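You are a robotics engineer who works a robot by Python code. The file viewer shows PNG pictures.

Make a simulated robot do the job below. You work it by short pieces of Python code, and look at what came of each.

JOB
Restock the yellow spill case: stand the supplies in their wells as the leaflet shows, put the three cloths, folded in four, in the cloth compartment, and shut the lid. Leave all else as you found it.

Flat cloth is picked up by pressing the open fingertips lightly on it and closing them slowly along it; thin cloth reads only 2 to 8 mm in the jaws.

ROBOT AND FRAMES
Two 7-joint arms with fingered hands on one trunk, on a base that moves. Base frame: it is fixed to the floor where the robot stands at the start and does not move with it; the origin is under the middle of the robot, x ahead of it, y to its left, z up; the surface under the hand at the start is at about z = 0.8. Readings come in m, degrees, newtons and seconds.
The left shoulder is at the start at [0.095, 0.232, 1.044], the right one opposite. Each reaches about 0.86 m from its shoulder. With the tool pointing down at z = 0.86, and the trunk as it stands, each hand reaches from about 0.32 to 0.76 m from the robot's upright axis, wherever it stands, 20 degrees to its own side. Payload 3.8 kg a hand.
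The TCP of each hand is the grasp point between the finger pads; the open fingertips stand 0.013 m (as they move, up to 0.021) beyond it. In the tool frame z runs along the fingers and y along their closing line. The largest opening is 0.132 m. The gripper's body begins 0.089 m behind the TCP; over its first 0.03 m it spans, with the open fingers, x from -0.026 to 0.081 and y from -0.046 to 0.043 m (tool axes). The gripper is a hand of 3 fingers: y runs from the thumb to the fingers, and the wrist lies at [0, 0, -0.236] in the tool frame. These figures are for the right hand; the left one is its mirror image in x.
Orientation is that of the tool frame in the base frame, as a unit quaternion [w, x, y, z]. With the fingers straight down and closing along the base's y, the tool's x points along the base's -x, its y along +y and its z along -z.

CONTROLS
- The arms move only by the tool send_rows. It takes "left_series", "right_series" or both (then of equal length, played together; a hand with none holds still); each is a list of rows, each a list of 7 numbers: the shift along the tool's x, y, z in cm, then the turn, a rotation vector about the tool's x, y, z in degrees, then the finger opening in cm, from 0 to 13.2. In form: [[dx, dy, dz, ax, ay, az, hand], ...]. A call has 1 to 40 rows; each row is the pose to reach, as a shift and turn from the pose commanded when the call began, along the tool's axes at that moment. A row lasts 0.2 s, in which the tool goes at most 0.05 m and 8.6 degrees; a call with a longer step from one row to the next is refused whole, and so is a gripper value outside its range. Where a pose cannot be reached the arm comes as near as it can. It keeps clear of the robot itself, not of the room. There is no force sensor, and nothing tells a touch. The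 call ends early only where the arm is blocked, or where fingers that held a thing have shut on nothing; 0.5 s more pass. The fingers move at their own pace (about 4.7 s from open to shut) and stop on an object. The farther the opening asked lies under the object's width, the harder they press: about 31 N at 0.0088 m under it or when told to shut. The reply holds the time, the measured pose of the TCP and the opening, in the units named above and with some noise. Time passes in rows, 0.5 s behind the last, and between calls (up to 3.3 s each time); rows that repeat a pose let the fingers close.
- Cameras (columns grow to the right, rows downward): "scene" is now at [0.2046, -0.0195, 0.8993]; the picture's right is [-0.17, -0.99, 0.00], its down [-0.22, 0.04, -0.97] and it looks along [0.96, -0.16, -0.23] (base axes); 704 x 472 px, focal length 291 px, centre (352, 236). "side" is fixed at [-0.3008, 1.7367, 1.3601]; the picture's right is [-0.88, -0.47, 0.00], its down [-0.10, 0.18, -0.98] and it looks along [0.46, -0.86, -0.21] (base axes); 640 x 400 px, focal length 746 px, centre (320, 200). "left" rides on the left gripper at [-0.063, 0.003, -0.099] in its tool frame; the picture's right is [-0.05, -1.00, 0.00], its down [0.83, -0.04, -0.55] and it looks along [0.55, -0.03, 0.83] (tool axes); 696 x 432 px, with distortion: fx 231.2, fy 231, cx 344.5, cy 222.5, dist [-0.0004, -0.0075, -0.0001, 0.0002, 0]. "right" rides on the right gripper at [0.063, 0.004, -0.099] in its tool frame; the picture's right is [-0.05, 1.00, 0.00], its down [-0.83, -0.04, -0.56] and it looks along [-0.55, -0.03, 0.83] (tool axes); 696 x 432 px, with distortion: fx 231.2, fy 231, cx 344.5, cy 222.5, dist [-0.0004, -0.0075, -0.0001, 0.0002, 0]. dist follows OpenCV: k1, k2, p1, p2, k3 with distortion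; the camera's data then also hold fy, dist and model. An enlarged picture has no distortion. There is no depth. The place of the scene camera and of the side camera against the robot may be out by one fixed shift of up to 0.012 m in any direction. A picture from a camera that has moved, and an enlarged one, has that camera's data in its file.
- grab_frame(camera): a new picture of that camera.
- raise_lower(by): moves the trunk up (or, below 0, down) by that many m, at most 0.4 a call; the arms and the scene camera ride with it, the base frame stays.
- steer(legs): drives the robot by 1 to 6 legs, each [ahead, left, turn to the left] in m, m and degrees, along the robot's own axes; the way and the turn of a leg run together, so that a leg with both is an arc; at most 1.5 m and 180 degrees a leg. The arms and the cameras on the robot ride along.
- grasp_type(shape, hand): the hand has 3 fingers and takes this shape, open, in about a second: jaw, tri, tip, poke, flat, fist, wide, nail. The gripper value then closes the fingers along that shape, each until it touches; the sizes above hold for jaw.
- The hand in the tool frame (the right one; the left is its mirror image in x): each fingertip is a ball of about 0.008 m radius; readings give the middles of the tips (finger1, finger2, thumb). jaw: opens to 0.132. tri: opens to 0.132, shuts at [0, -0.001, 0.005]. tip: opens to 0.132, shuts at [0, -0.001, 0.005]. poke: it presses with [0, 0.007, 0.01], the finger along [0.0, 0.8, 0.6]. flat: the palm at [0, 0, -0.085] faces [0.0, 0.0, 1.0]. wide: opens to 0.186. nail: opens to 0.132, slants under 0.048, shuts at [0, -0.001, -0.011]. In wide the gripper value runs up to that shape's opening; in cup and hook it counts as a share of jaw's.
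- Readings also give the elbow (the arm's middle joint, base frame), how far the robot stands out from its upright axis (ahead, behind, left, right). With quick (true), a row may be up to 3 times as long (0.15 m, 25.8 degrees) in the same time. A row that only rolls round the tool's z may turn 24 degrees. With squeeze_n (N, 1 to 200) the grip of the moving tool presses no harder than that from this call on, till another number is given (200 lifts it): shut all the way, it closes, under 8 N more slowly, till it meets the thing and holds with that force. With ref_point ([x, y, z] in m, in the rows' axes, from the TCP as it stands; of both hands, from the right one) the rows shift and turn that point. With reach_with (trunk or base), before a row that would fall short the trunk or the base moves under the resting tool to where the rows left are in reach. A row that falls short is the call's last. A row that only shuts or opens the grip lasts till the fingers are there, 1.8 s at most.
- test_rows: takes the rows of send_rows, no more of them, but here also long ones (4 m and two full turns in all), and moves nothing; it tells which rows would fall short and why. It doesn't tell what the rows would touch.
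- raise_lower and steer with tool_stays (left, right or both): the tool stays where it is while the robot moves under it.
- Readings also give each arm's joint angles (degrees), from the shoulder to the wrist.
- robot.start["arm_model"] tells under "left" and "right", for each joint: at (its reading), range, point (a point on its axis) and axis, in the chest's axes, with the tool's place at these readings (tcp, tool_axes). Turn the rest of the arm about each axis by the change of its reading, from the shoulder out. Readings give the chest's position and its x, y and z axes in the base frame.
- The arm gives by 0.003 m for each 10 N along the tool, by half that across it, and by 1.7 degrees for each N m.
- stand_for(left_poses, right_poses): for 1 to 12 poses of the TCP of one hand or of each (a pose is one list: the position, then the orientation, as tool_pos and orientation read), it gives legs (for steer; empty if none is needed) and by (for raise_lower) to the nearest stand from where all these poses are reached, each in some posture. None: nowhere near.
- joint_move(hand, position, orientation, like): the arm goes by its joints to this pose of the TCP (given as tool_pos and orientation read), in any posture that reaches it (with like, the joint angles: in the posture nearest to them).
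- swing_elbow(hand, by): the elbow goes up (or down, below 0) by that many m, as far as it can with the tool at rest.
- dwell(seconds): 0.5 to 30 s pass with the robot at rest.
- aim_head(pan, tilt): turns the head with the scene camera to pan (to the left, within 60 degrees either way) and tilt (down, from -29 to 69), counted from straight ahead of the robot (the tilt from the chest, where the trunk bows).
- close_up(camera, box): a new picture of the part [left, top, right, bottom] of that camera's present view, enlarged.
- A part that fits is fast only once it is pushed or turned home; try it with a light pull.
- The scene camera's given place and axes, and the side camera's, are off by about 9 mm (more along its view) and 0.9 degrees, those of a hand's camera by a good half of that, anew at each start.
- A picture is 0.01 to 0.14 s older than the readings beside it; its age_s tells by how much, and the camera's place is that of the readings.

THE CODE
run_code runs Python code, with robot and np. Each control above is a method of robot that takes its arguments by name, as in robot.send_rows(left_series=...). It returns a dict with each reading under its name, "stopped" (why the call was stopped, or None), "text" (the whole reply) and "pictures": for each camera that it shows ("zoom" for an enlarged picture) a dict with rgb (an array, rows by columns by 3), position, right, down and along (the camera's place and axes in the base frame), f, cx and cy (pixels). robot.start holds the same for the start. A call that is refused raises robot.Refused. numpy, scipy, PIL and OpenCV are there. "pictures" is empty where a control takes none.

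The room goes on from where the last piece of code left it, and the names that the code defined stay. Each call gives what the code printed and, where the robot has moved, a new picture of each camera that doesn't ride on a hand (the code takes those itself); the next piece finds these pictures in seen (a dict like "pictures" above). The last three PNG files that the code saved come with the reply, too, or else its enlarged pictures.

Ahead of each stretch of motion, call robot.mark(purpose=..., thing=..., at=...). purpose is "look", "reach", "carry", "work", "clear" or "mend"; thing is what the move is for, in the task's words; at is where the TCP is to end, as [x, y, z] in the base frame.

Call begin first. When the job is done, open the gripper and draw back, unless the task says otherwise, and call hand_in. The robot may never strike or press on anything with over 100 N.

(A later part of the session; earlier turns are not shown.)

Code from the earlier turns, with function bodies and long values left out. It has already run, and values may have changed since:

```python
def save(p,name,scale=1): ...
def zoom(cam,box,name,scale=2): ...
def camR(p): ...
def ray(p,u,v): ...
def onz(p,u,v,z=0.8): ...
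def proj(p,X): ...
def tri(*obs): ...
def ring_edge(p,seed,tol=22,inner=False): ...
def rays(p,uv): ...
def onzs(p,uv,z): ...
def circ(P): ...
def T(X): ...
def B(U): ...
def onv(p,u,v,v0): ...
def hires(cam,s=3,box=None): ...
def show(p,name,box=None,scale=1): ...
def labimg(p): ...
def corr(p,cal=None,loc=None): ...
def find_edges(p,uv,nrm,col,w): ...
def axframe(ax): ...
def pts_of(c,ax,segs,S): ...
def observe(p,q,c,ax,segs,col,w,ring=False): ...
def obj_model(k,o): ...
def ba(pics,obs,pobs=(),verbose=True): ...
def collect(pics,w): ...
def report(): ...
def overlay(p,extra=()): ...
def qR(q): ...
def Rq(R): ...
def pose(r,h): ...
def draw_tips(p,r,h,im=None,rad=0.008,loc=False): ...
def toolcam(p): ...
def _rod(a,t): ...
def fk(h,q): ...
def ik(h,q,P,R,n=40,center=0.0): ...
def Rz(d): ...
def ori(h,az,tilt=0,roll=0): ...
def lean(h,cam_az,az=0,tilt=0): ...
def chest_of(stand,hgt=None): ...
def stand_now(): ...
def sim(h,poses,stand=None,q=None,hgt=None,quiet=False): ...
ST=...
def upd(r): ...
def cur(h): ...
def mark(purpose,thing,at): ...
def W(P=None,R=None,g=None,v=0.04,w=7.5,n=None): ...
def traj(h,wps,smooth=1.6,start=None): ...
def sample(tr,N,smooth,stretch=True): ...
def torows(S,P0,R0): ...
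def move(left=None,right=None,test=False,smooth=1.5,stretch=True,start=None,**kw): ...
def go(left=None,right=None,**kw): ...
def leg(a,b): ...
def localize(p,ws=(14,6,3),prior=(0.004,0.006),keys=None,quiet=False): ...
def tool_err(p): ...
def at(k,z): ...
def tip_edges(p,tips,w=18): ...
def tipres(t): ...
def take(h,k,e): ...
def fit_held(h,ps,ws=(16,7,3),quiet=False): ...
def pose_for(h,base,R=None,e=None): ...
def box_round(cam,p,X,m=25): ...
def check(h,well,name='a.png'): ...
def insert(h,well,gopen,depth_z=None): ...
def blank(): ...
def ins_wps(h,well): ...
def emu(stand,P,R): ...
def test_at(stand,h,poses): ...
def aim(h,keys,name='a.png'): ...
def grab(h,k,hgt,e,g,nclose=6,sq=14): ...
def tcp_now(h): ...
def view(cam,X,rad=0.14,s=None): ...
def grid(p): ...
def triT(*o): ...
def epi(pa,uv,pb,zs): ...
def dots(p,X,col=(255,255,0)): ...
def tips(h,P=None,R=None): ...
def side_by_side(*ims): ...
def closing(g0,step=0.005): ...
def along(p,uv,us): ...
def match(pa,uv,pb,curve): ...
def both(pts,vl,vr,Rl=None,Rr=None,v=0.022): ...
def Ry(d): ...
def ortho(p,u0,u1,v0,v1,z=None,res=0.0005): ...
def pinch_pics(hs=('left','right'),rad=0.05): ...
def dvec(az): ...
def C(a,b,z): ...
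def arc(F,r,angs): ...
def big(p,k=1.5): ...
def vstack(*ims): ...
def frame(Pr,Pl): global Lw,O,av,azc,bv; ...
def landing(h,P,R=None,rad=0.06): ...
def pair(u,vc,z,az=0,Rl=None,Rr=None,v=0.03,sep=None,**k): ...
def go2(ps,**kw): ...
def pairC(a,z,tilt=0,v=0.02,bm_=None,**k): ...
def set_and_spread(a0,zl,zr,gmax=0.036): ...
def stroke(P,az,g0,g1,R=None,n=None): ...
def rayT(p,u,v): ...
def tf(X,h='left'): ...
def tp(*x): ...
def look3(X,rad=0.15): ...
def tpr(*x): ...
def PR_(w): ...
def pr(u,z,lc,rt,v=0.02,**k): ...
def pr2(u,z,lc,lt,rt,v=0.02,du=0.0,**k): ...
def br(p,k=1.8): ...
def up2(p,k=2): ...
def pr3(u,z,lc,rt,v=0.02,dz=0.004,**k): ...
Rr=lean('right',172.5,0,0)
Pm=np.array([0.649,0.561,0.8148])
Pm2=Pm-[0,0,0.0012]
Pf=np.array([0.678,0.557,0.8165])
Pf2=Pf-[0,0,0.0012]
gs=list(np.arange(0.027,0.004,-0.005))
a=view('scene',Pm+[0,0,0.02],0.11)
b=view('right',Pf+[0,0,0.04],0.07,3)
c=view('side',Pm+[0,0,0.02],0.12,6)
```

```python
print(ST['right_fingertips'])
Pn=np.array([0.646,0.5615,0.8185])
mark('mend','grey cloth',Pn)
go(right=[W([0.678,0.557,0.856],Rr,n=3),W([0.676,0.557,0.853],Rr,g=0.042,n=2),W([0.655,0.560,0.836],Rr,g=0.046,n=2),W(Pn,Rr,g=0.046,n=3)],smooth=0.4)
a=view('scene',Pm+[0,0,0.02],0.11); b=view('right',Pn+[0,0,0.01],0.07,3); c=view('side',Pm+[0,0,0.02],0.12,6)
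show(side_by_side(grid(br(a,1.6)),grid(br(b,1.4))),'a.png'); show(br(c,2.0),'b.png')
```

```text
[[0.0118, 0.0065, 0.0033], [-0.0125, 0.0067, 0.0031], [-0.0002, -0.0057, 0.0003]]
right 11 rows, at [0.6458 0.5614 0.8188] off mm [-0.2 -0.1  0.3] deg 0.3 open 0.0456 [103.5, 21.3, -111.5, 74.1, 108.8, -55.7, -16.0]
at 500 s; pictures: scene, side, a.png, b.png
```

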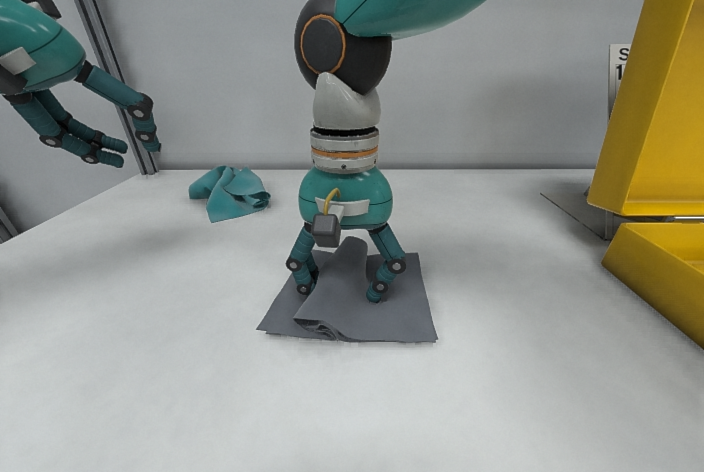

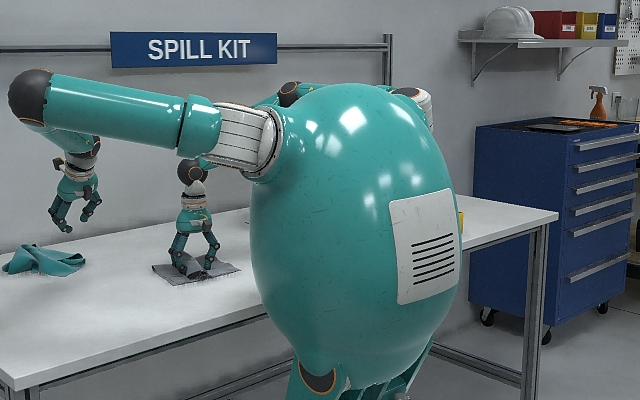

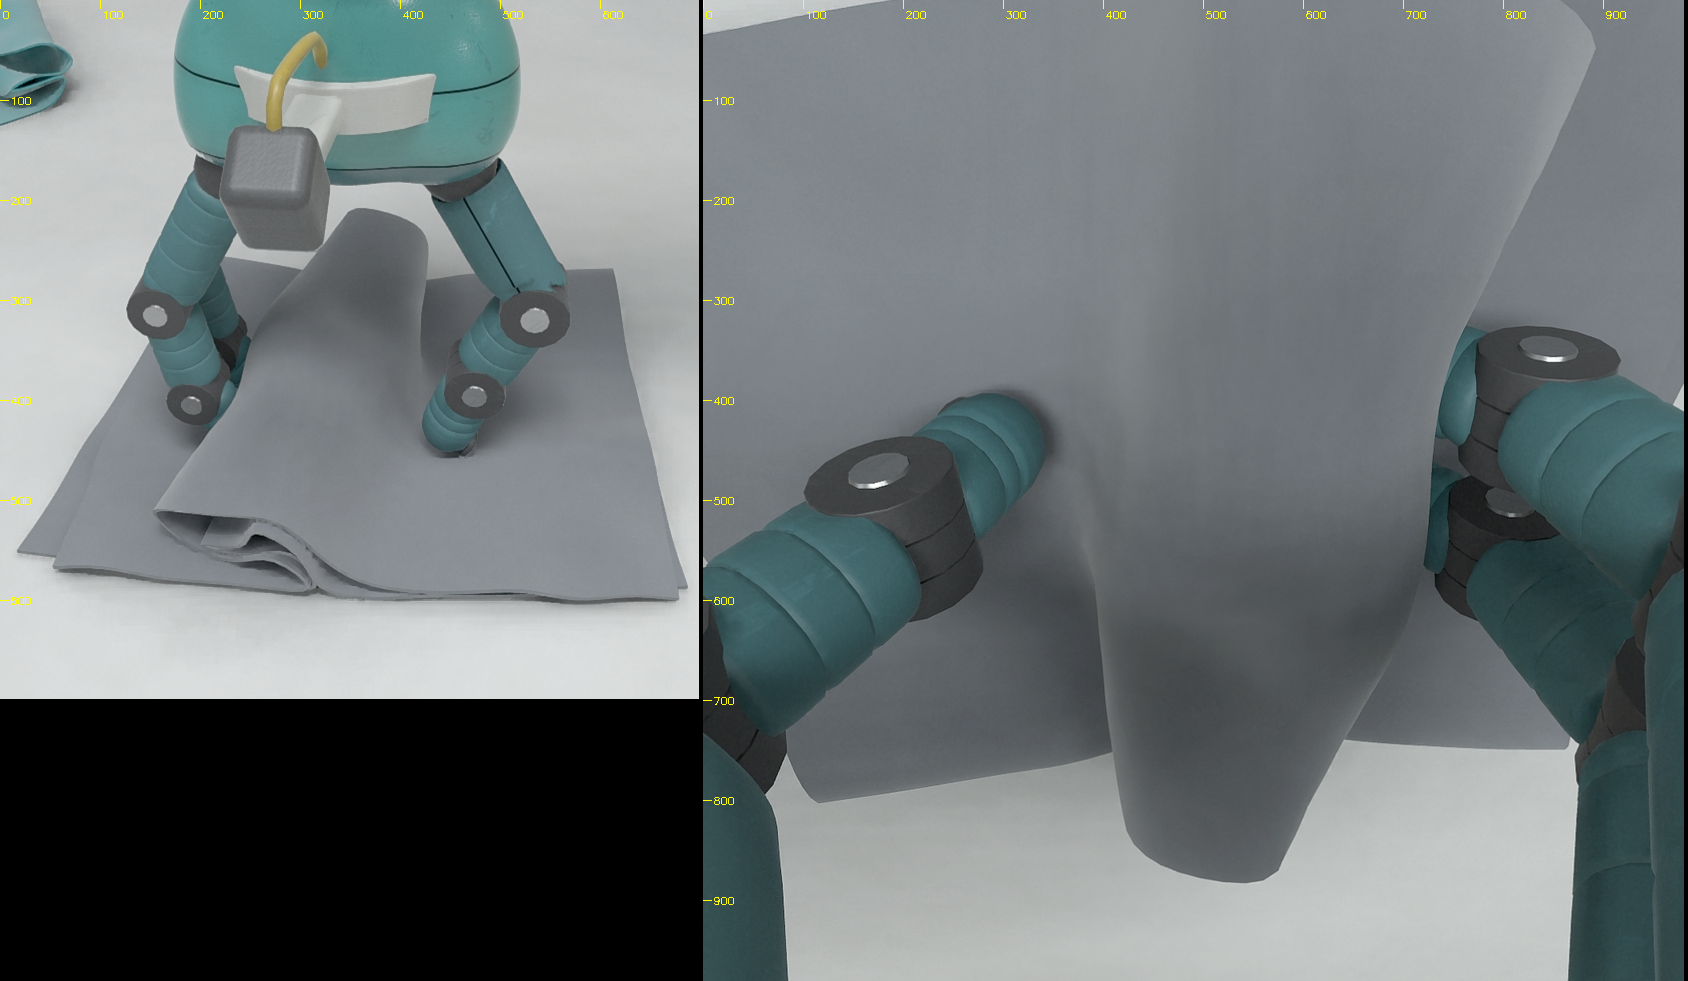

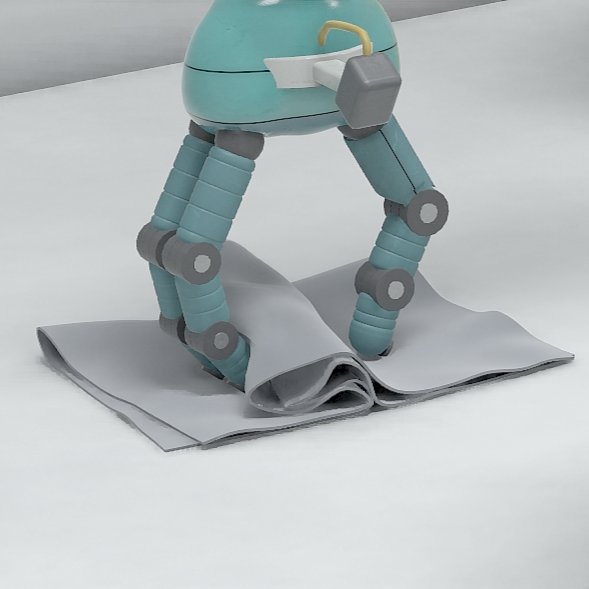

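```python
Pn2=Pn+[0,-0.004,0.001]
gs=list(np.arange(0.040,0.004,-0.006))
go(right=[W(Pn+(Pn2-Pn)*(i+1)/len(gs),Rr,g=float(g),n=1) for i,g in enumerate(gs)]+[W(g=0.0,n=2)],squeeze_n=25,smooth=0.3)
print(ST['right_fingertips'])
a0=view('scene',Pm+[0,0,0.02],0.11)
mark('work','grey cloth',[0.60,0.48,1.0])
go(right=[W(Pn2+[0,0,0.03],Rr,v=0.012),W([0.642,0.553,0.93],Rr,v=0.022),W([0.60,0.48,0.99],lean('right',150,180,5),v=0.025)])
print(ST['right_fingertips'])
a=view('scene',[0.60,0.48,0.96],0.12); b=view('right',[0.60,0.48,0.96],0.09,2.5)
show(side_by_side(grid(br(a,1.6)),grid(br(b,1.4))),'a.png'); show(br(a0,1.6),'b.png')
```

```text
right 10 rows, at [0.646  0.5576 0.82  ] off mm [0.  0.1 0.5] deg 0.2 open 0.0122 [103.4, 21.9, -111.3, 74.3, 109.1, -56.0, -16.7]
[[0.0122, 0.0105, 0.004], [-0.0123, 0.0091, 0.0034], [-0.0003, -0.0075, 0.0012]]
right 12 rows, at [0.5996 0.48   0.989 ] off mm [-0.4 -0.  -1. ] deg 0.1 open 0.0122 [120.9, 44.8, -109.6, 97.0, 121.9, -66.5, 2.3]
[[0.0122, 0.0105, 0.004], [-0.0123, 0.0091, 0.0034], [0.0004, -0.0067, 0.0012]]
at 505 s; pictures: scene, side, a.png, b.png
```

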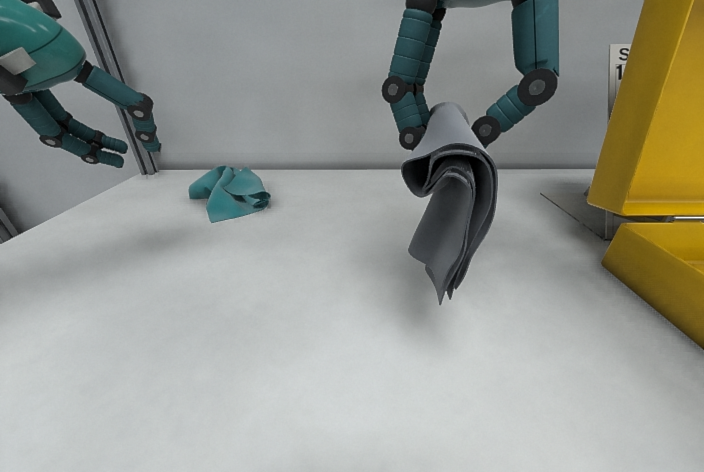

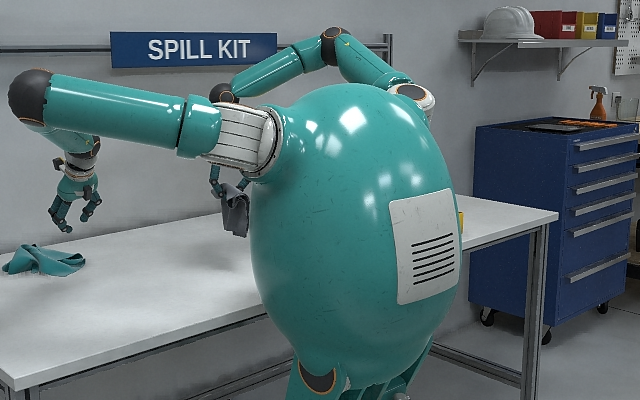

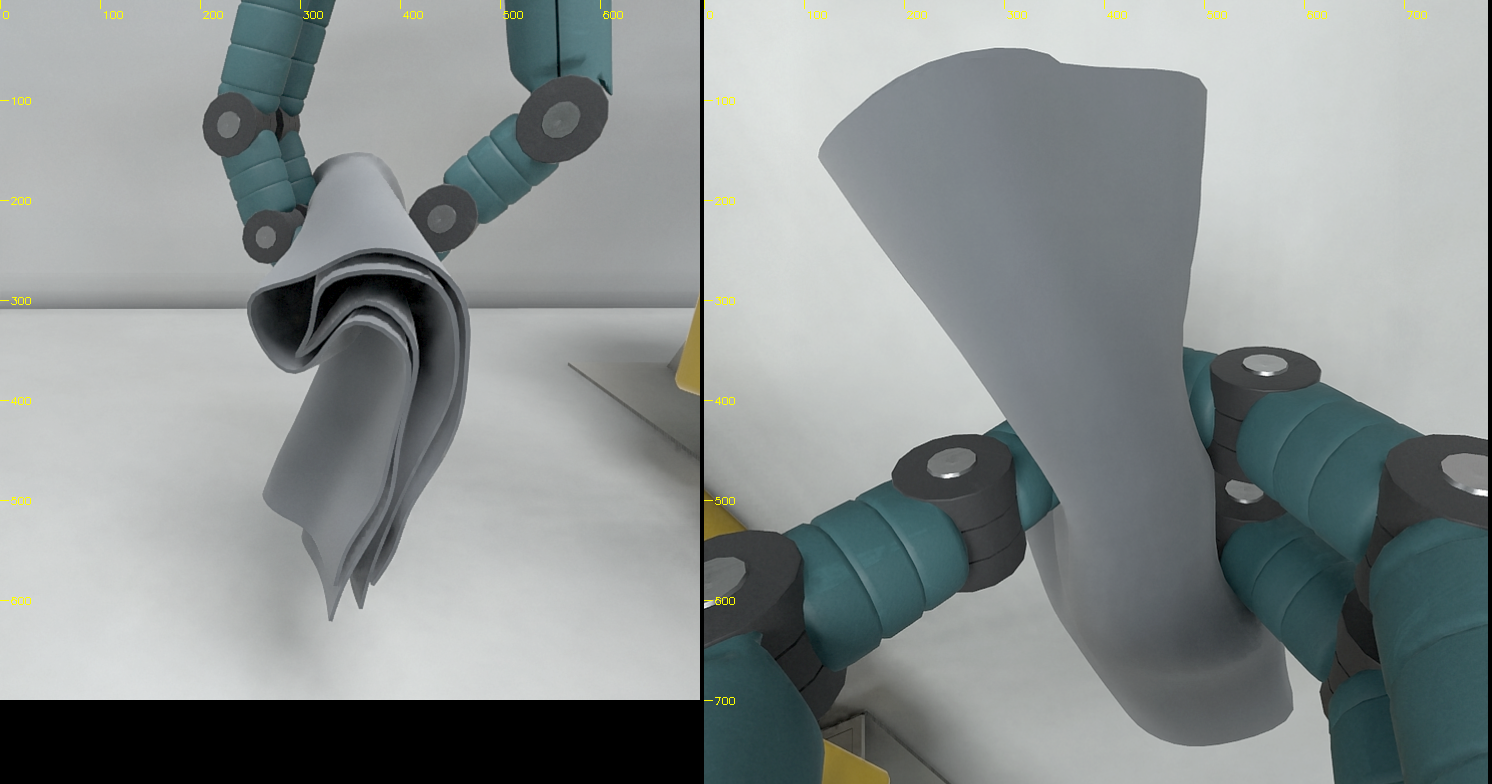

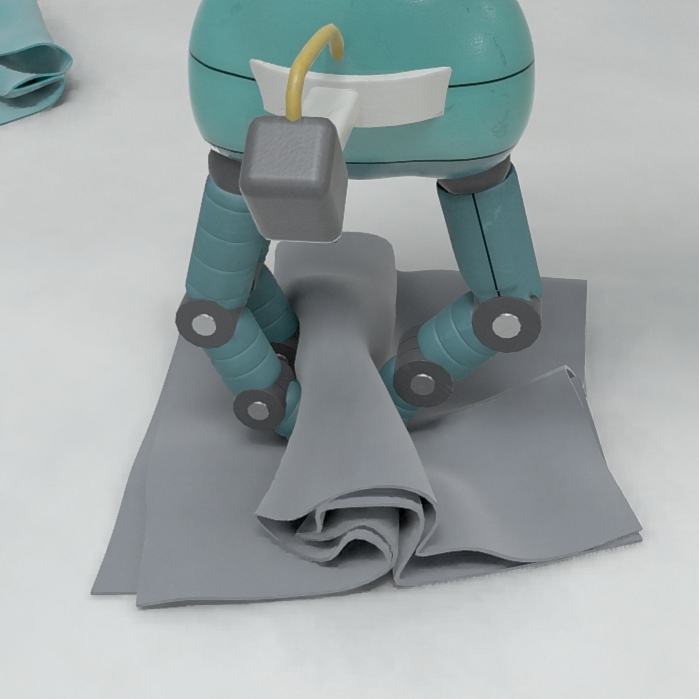

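```python
Pe=np.array([0.545,0.104,0.858]); Re=lean('right',90,180,32)
mark('carry','grey cloth',Pe)
wp=[W([0.49,0.31,1.0],lean('right',115,180,14),v=0.035),W([0.385,0.17,1.0],lean('right',95,180,15),v=0.035),W([0.352,0.11,0.975],lean('right',90,180,15),v=0.025),W([0.358,0.104,0.94],lean('right',90,180,17),v=0.02),
    W([0.405,0.104,0.912],lean('right',90,180,24),v=0.018),W([0.46,0.104,0.892],lean('right',90,180,30),v=0.016),W([0.505,0.104,0.884],Re,v=0.012),W([0.53,0.104,0.872],Re,v=0.01),W(Pe,Re,v=0.008)]
move(right=wp+[W([0.595,0.104,0.868],lean('right',90,180,28))],test=True)
go(right=wp)
upd(robot.aim_head(pan=-58,tilt=27))
a=view('scene',[0.53,0.10,0.85],0.12); b=corr(hires('right',2,[100,0,560,400]))
show(side_by_side(grid(br(a,1.3)),grid(br(b,1.3))),'a.png')
```

```text
35 rows: every row is in reach
right 33 rows, at [0.5457 0.1039 0.8587] off mm [ 0.7 -0.1  0.7] deg 0.2 open 0.0112 [90.9, 69.1, -117.0, 71.4, 121.8, -85.2, 7.9]
at 514 s; pictures: scene, side, a.png
```

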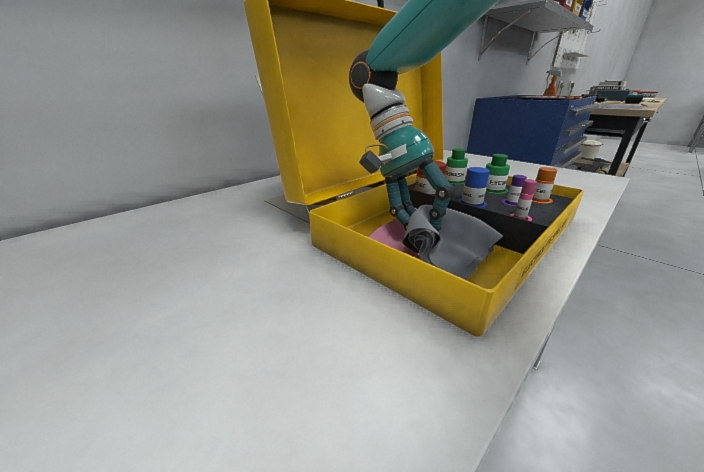

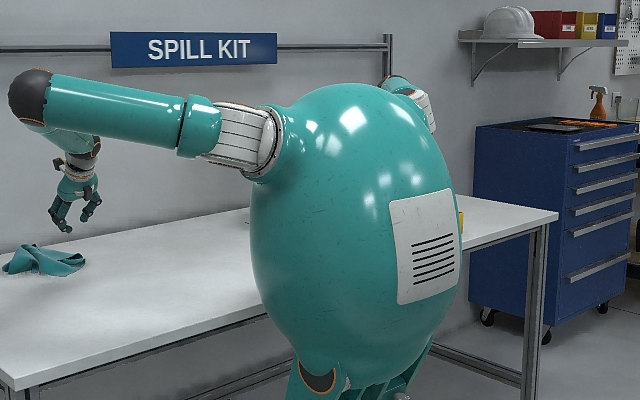

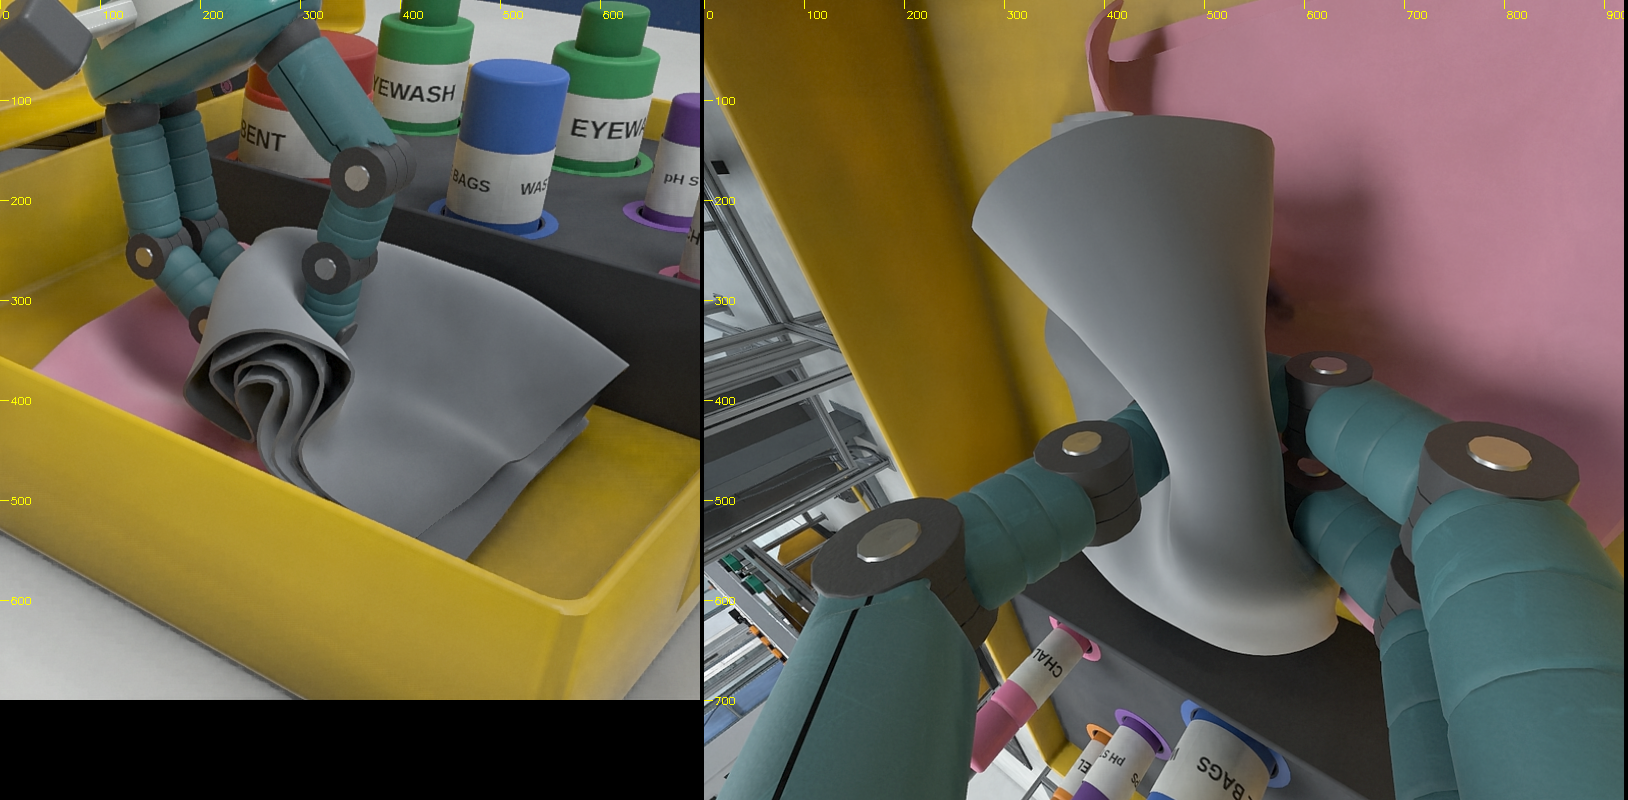

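```python
mark('clear','grey cloth',[0.56,0.14,0.98])
go(right=[W(Pe+[0.008,0,0.0],Re,g=0.035,n=3),W([0.578,0.104,0.872],Re,g=0.04,n=3),W([0.606,0.104,0.884],lean('right',90,180,24),g=0.04,n=3),W([0.605,0.108,0.925],lean('right',90,180,8),g=0.035,n=3)],smooth=0.5)
a=view('scene',[0.54,0.10,0.84],0.12); b=corr(hires('right',2,[100,0,560,400]))
show(side_by_side(grid(br(a,1.3)),grid(br(b,1.3))),'a.png')
```

```text
right 13 rows, at [0.6057 0.1081 0.9246] off mm [ 0.7  0.1 -0.4] deg 0.3 open 0.0357 [101.3, 81.7, -113.7, 86.1, 113.1, -72.2, 15.2]
at 517 s; pictures: scene, side, a.png
```

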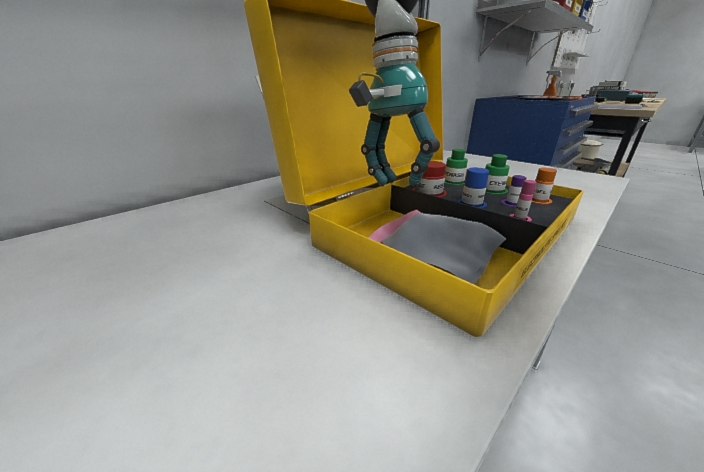

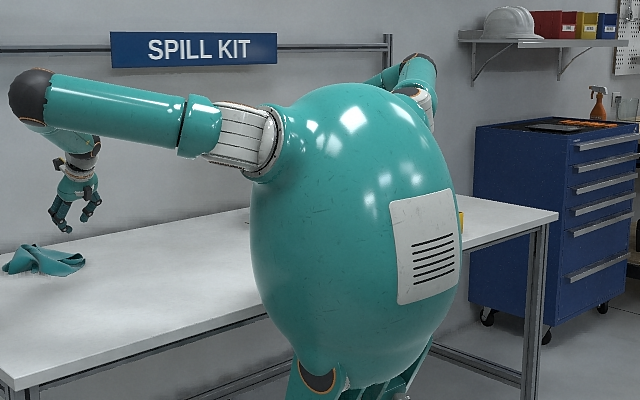

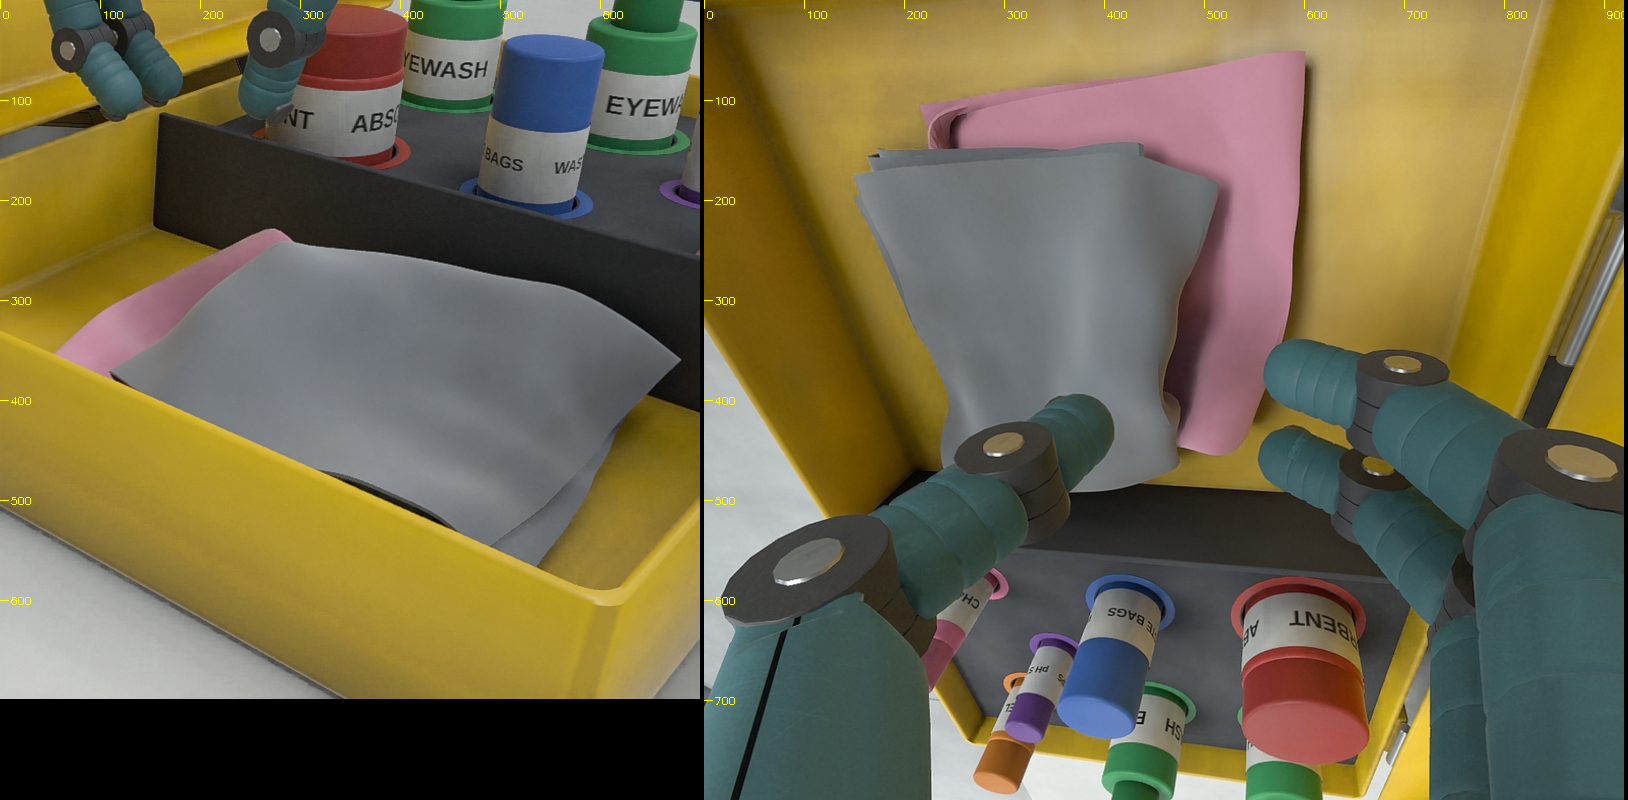

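```python
go(right=[W([0.57,0.14,0.98],lean('right',88,90,3),g=0.04,v=0.025),W([0.545,0.19,1.01],lean('right',85,80,8),g=0.04,v=0.025)])
b=corr(hires('right',3.5,[220,120,470,380]))
show(side_by_side(grid(br(b,1.3)),ortho(br(b,1.3),0.42,0.70,-0.01,0.21,z=0.835,res=0.0004)),'a.png')
```

```text
right 7 rows, at [0.5447 0.19   1.0099] off mm [-0.3  0.  -0.1] deg 0.4 open 0.0405 [111.8, 99.5, -107.0, 115.3, 110.7, -71.7, 36.6]
at 519 s; pictures: scene, side, a.png
```

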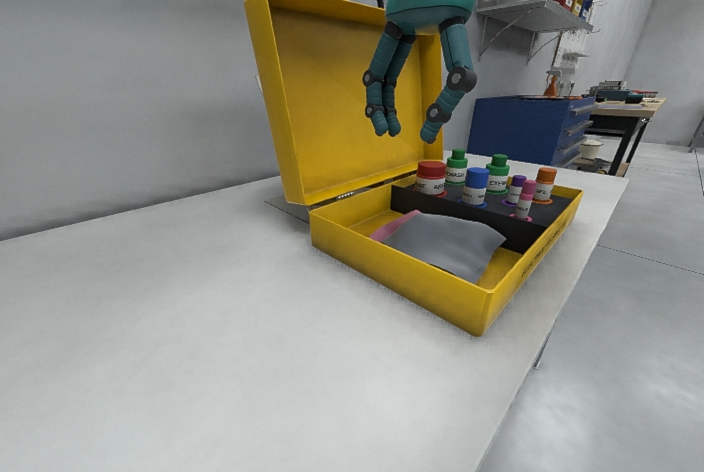

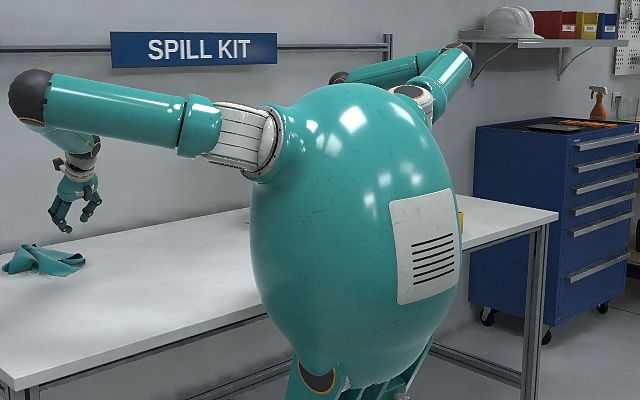

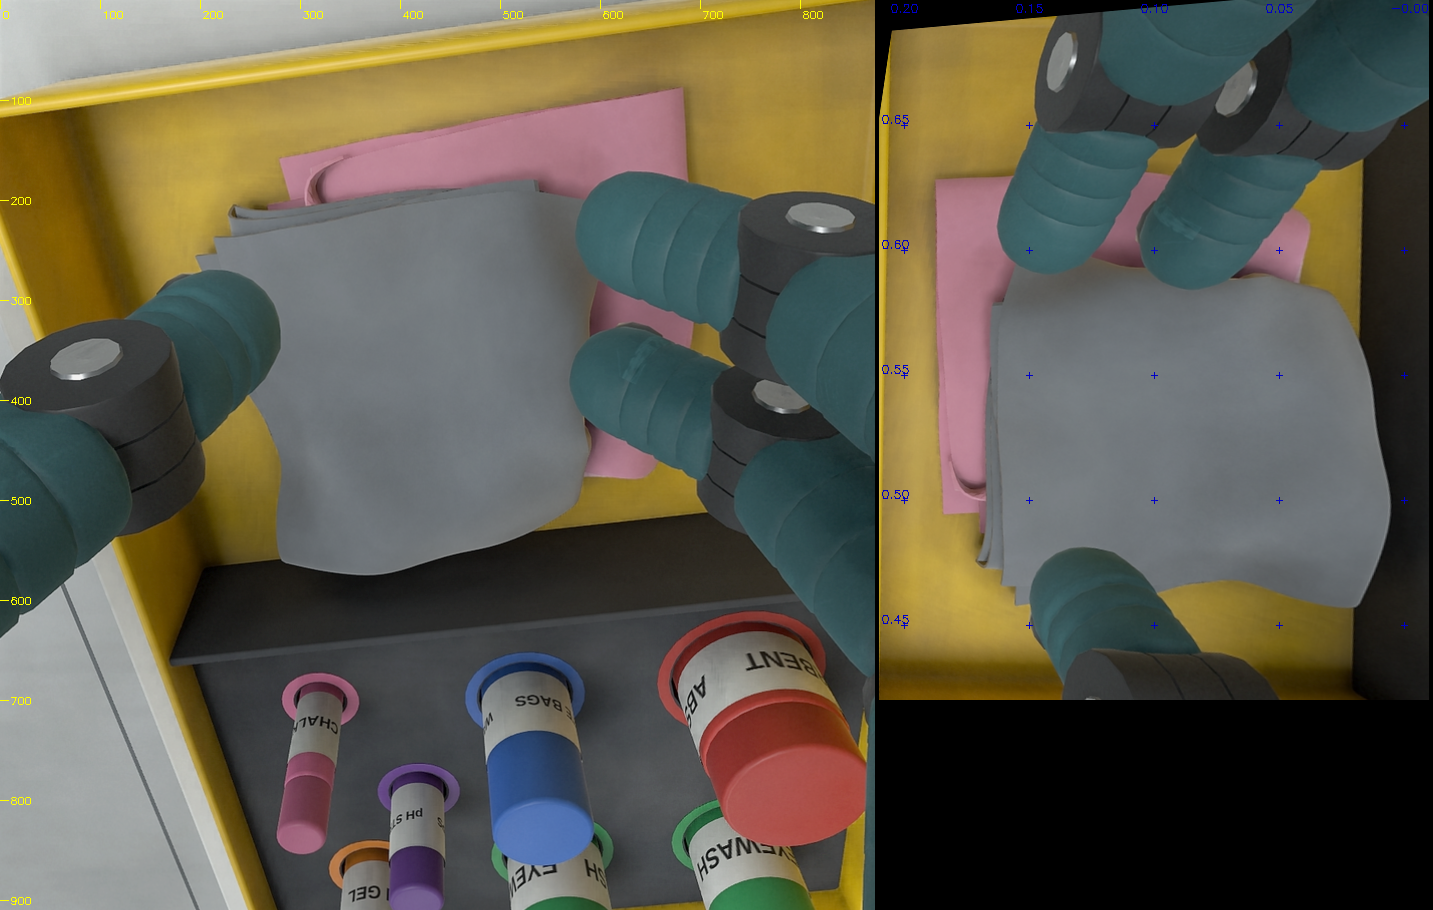

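```python
mark('look','teal cloth',cur('left')[0])
upd(robot.aim_head(pan=10,tilt=16))
X=[0.97,0.78,0.825]
a=view('scene',X,0.13,6); b=view('left',X,0.13,6); c=view('side',X,0.16,6)
show(up2(a),'a.png'); show(grid(br(b,1.4)),'b.png'); show(grid(br(c,1.4)),'c.png',scale=1.5)
```

```text
at 520 s; pictures: scene, side, a.png, b.png, c.png
```

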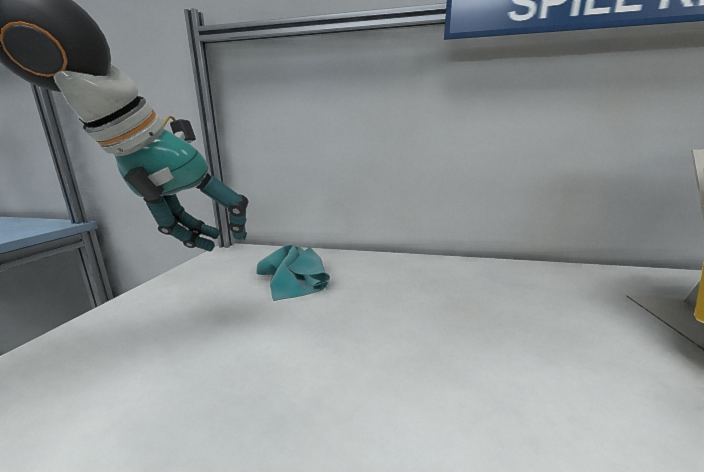

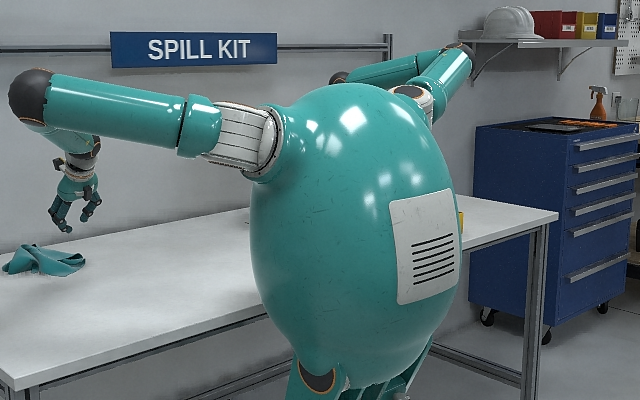

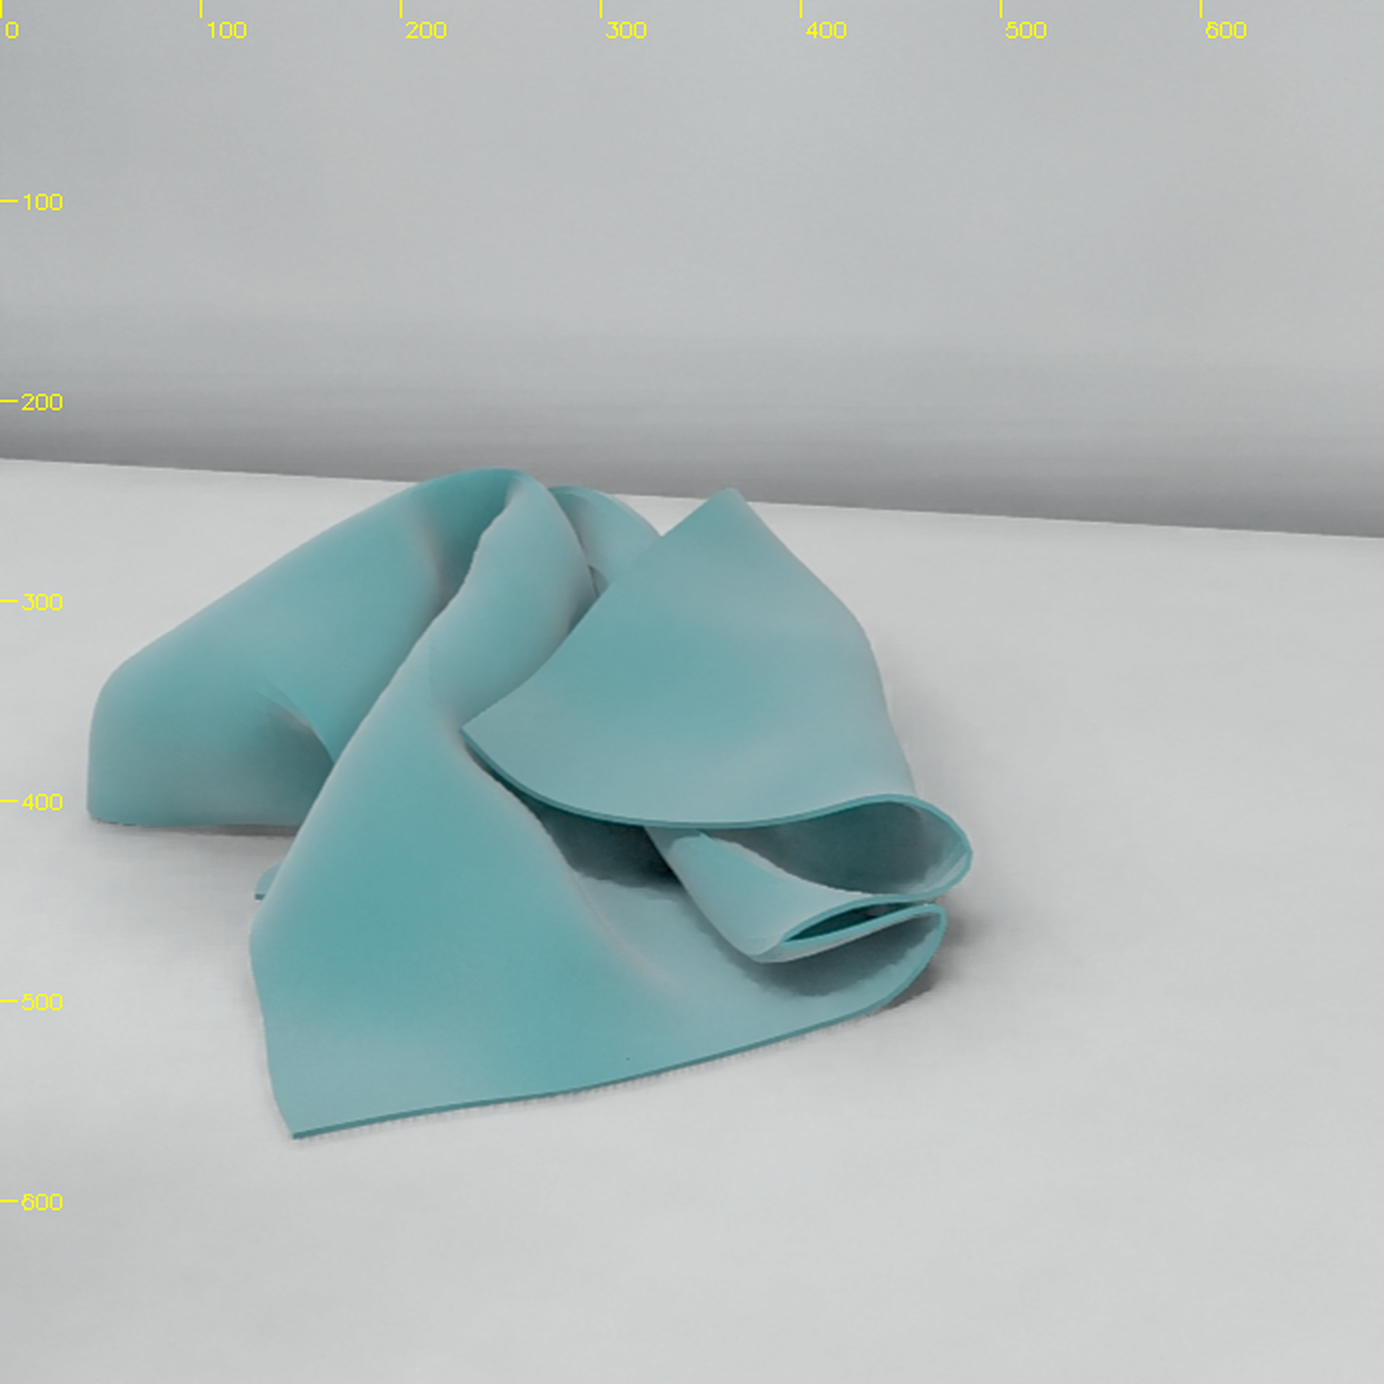

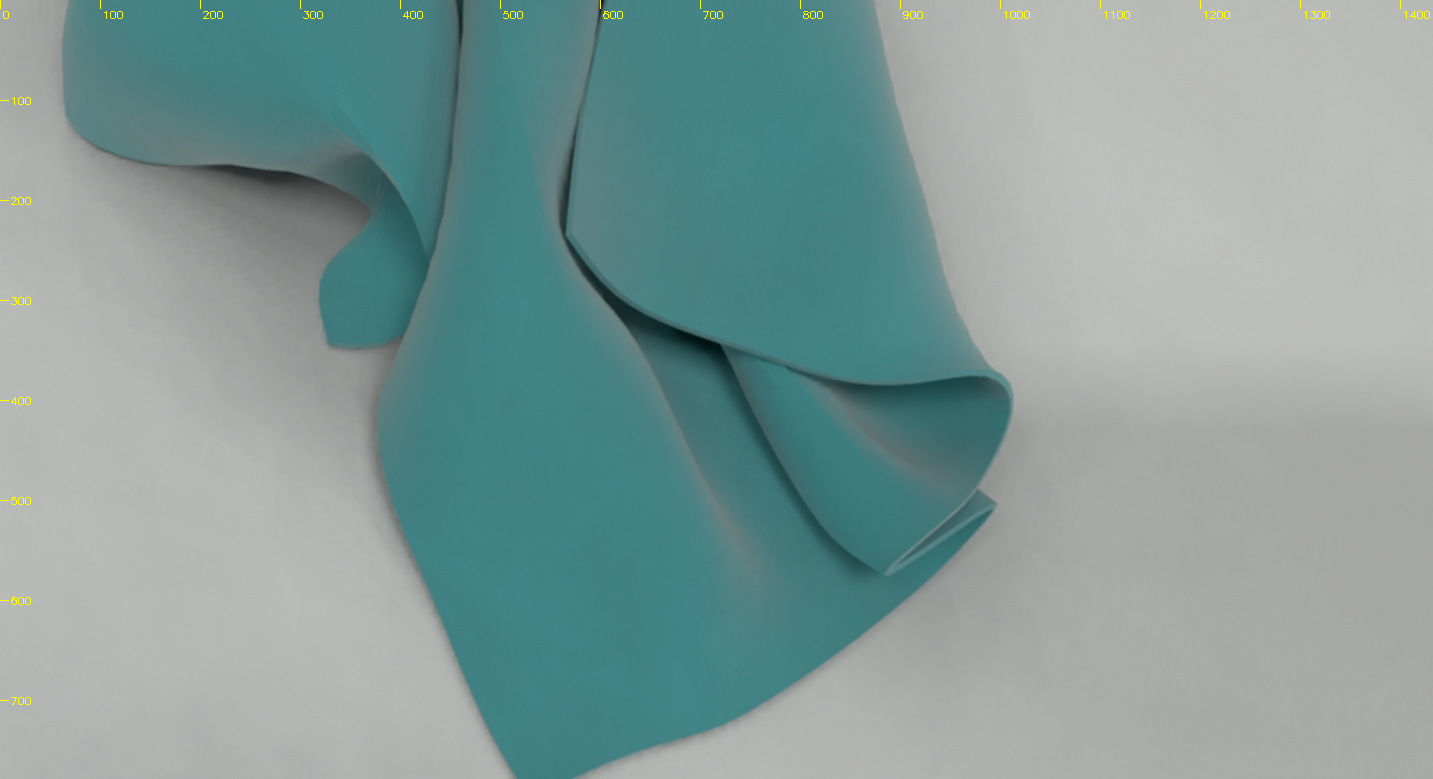

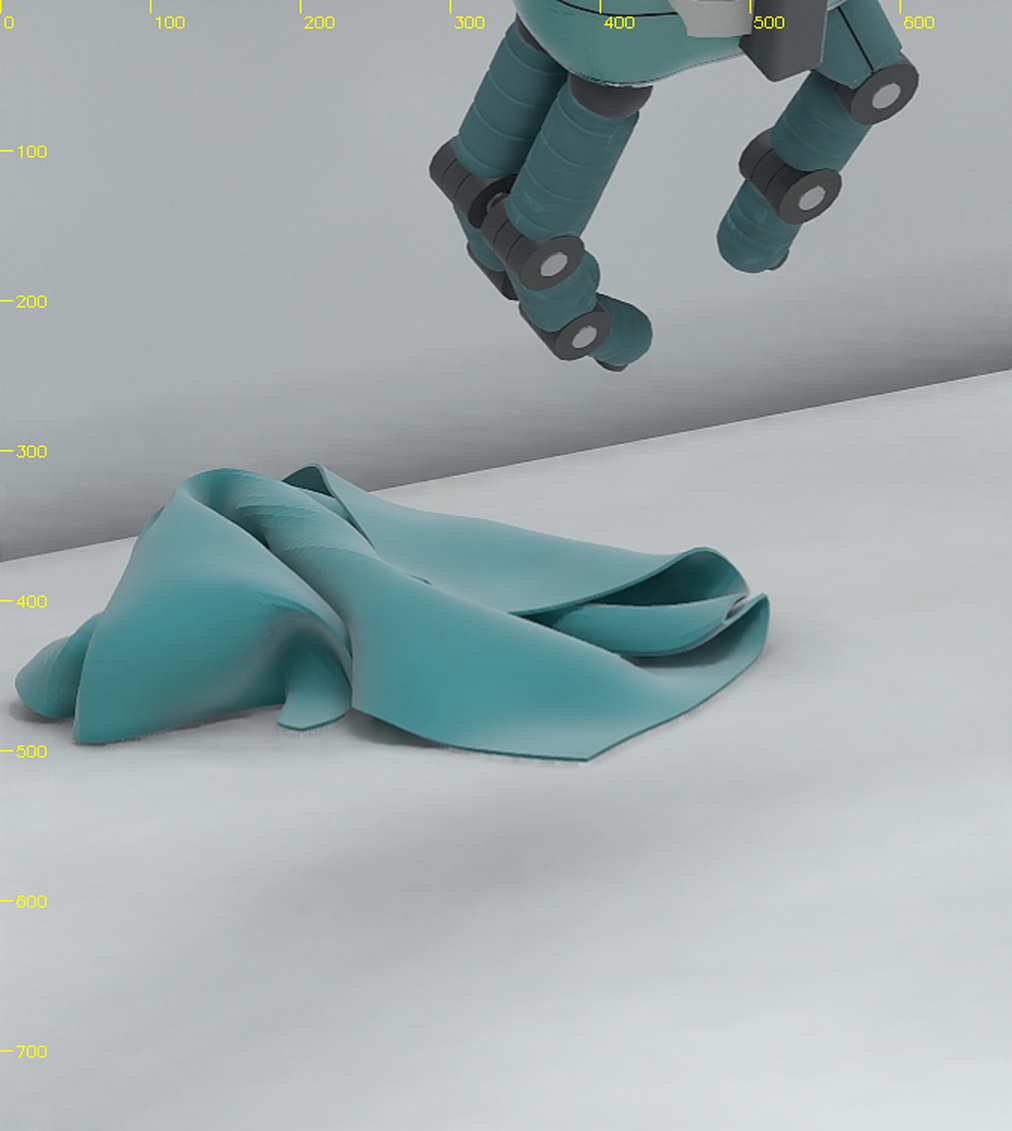

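```python
XB,r=triT((a,231.5,364),(b,568,235)); print('B',XB.round(4),np.round(r,4))
eb=[(568,235),(600,280),(650,317),(722,343),(800,369),(880,384),(990,374)]
for uv in [(250,386),(275,402),(310,411),(360,413),(400,408),(445,398)]:
    X,r=match(a,uv,b,eb); print('near edge',X.round(4),np.round(r,4))
for uv in [(260,343),(285,317),(330,268)]:
    X,r=match(a,uv,b,[(568,235),(575,150),(590,60),(602,0)]); print('side edge',X.round(4),np.round(r,4))
X,r=triT((a,380,479),(b,888,573)); print('pleat nose',X.round(4),np.round(r,4))
for uv in [(325,415),(350,448)]:
    X,r=match(a,uv,b,[(722,345),(760,425),(820,520),(888,573)]); print('pleat side',X.round(4),np.round(r,4))
for uv in [(250,392),(275,420),(300,460)]:
    X,r=match(a,uv,b,[(565,245),(620,320),(670,405),(720,510),(760,580)]); print('roll side',X.round(4),np.round(r,4))
XA,r=triT((a,147,567),(c,392,507)); print('A',XA.round(4),np.round(r,4))
```

```text
B [0.925  0.8068 0.8348] [0.0001 0.0001]
near edge [0.9306 0.8028 0.8244] [0. 0.]
near edge [0.9268 0.7924 0.8206] [0.0001 0.0001]
near edge [0.9255 0.7792 0.8185] [0.0002 0.0002]
near edge [0.9206 0.7589 0.8216] [0.0001 0.0001]
near edge [0.9187 0.7437 0.8255] [0.0002 0.0002]
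near edge [0.9205 0.7279 0.8296] [0.0004 0.0004]
side edge [0.9491 0.8054 0.8333] [0.0001 0.0001]
side edge [0.9657 0.8027 0.8363] [0.0011 0.0011]
side edge [0.9671 0.795  0.8474] [0.0133 0.0133]
pleat nose [0.8873 0.7399 0.816 ] [0.0024 0.0024]
pleat side [0.8812 0.7572 0.8386] [0. 0.]
pleat side [0.932  0.7673 0.8022] [0. 0.]
roll side [0.9312 0.8032 0.8218] [0. 0.]
roll side [0.9377 0.7972 0.8083] [0. 0.]
roll side [0.8848 0.768  0.8202] [0.0001 0.0001]
A [0.8403 0.8032 0.8025] [0.0002 0.0002]
at 520 s; pictures: none, as the robot has not moved
```

```python
sil=[(235,368),(275,385),(320,403),(370,420),(410,437),(440,447)]
for uv in [(505,200),(510,280),(520,350),(535,420),(555,500)]:
    X,r=match(b,uv,c,sil); print('crest',X.round(4),np.round(r,4))
le=[(235,471),(262,483),(295,496),(340,503),(392,507)]
for uv in [(380,430),(398,520),(440,620),(490,730)]:
    X,r=match(b,uv,c,le); print('left edge',X.round(4),np.round(r,4))
for uv in [(620,320),(670,405),(720,510)]: print('right foot',T(onz(b,*uv,0.812)).round(4))
```

```text
crest [0.9218 0.819  0.8432] [0.0003 0.0003]
crest [0.9098 0.8174 0.8424] [0.0003 0.0003]
crest [0.8997 0.8147 0.8408] [0. 0.]
crest [0.89   0.8113 0.8389] [0. 0.]
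crest [0.8787 0.8067 0.8366] [0.0002 0.0002]
left edge [0.9019 0.8359 0.8094] [0. 0.]
left edge [0.8875 0.8314 0.8067] [0.0002 0.0002]
left edge [0.8722 0.8228 0.8034] [0.0002 0.0002]
left edge [0.8531 0.8119 0.8028] [0. 0.]
right foot [0.9295 0.7927 0.812 ]
right foot [0.9156 0.7822 0.812 ]
right foot [0.8977 0.7712 0.812 ]
at 520 s; pictures: none, as the robot has not moved
```

```python
Rl=lean('left',20,20,44); Xp=np.array([0.896,0.805,0.8205]); Pg=Xp-0.004*Rl[:,2]
mark('reach','teal cloth',Pg)
wl=[W(Pg-0.07*Rl[:,2]+[0.01,0,0.01],Rl,g=0.042,v=0.025),W(Pg-0.02*Rl[:,2]+[0.004,0,0.004],Rl,v=0.012),W(Pg,Rl,v=0.006)]
wr=[W([0.565,0.37,1.07],lean('right',66,66,58),g=0.026,v=0.02)]
go(left=wl,right=wr,smooth=0.9)
b=view('left',Pg,0.07,3); c=view('side',Pg,0.09,6)
show(side_by_side(grid(br(b,1.4)),up2(c)),'a.png')
```

```text
left 15 rows, at [0.8935 0.8047 0.8232] off mm [ 0.1  0.7 -0.2] deg 0.4 open 0.0418 [84.2, 34.1, -100.7, 52.5, -129.3, 44.2, -3.3]
right 15 rows, at [0.5657 0.3698 1.0707] off mm [ 0.7 -0.2  0.7] deg 0.3 open 0.0248 [103.4, 103.6, -104.7, 129.8, 150.1, -24.0, 27.2]
at 524 s; pictures: scene, side, a.png
```

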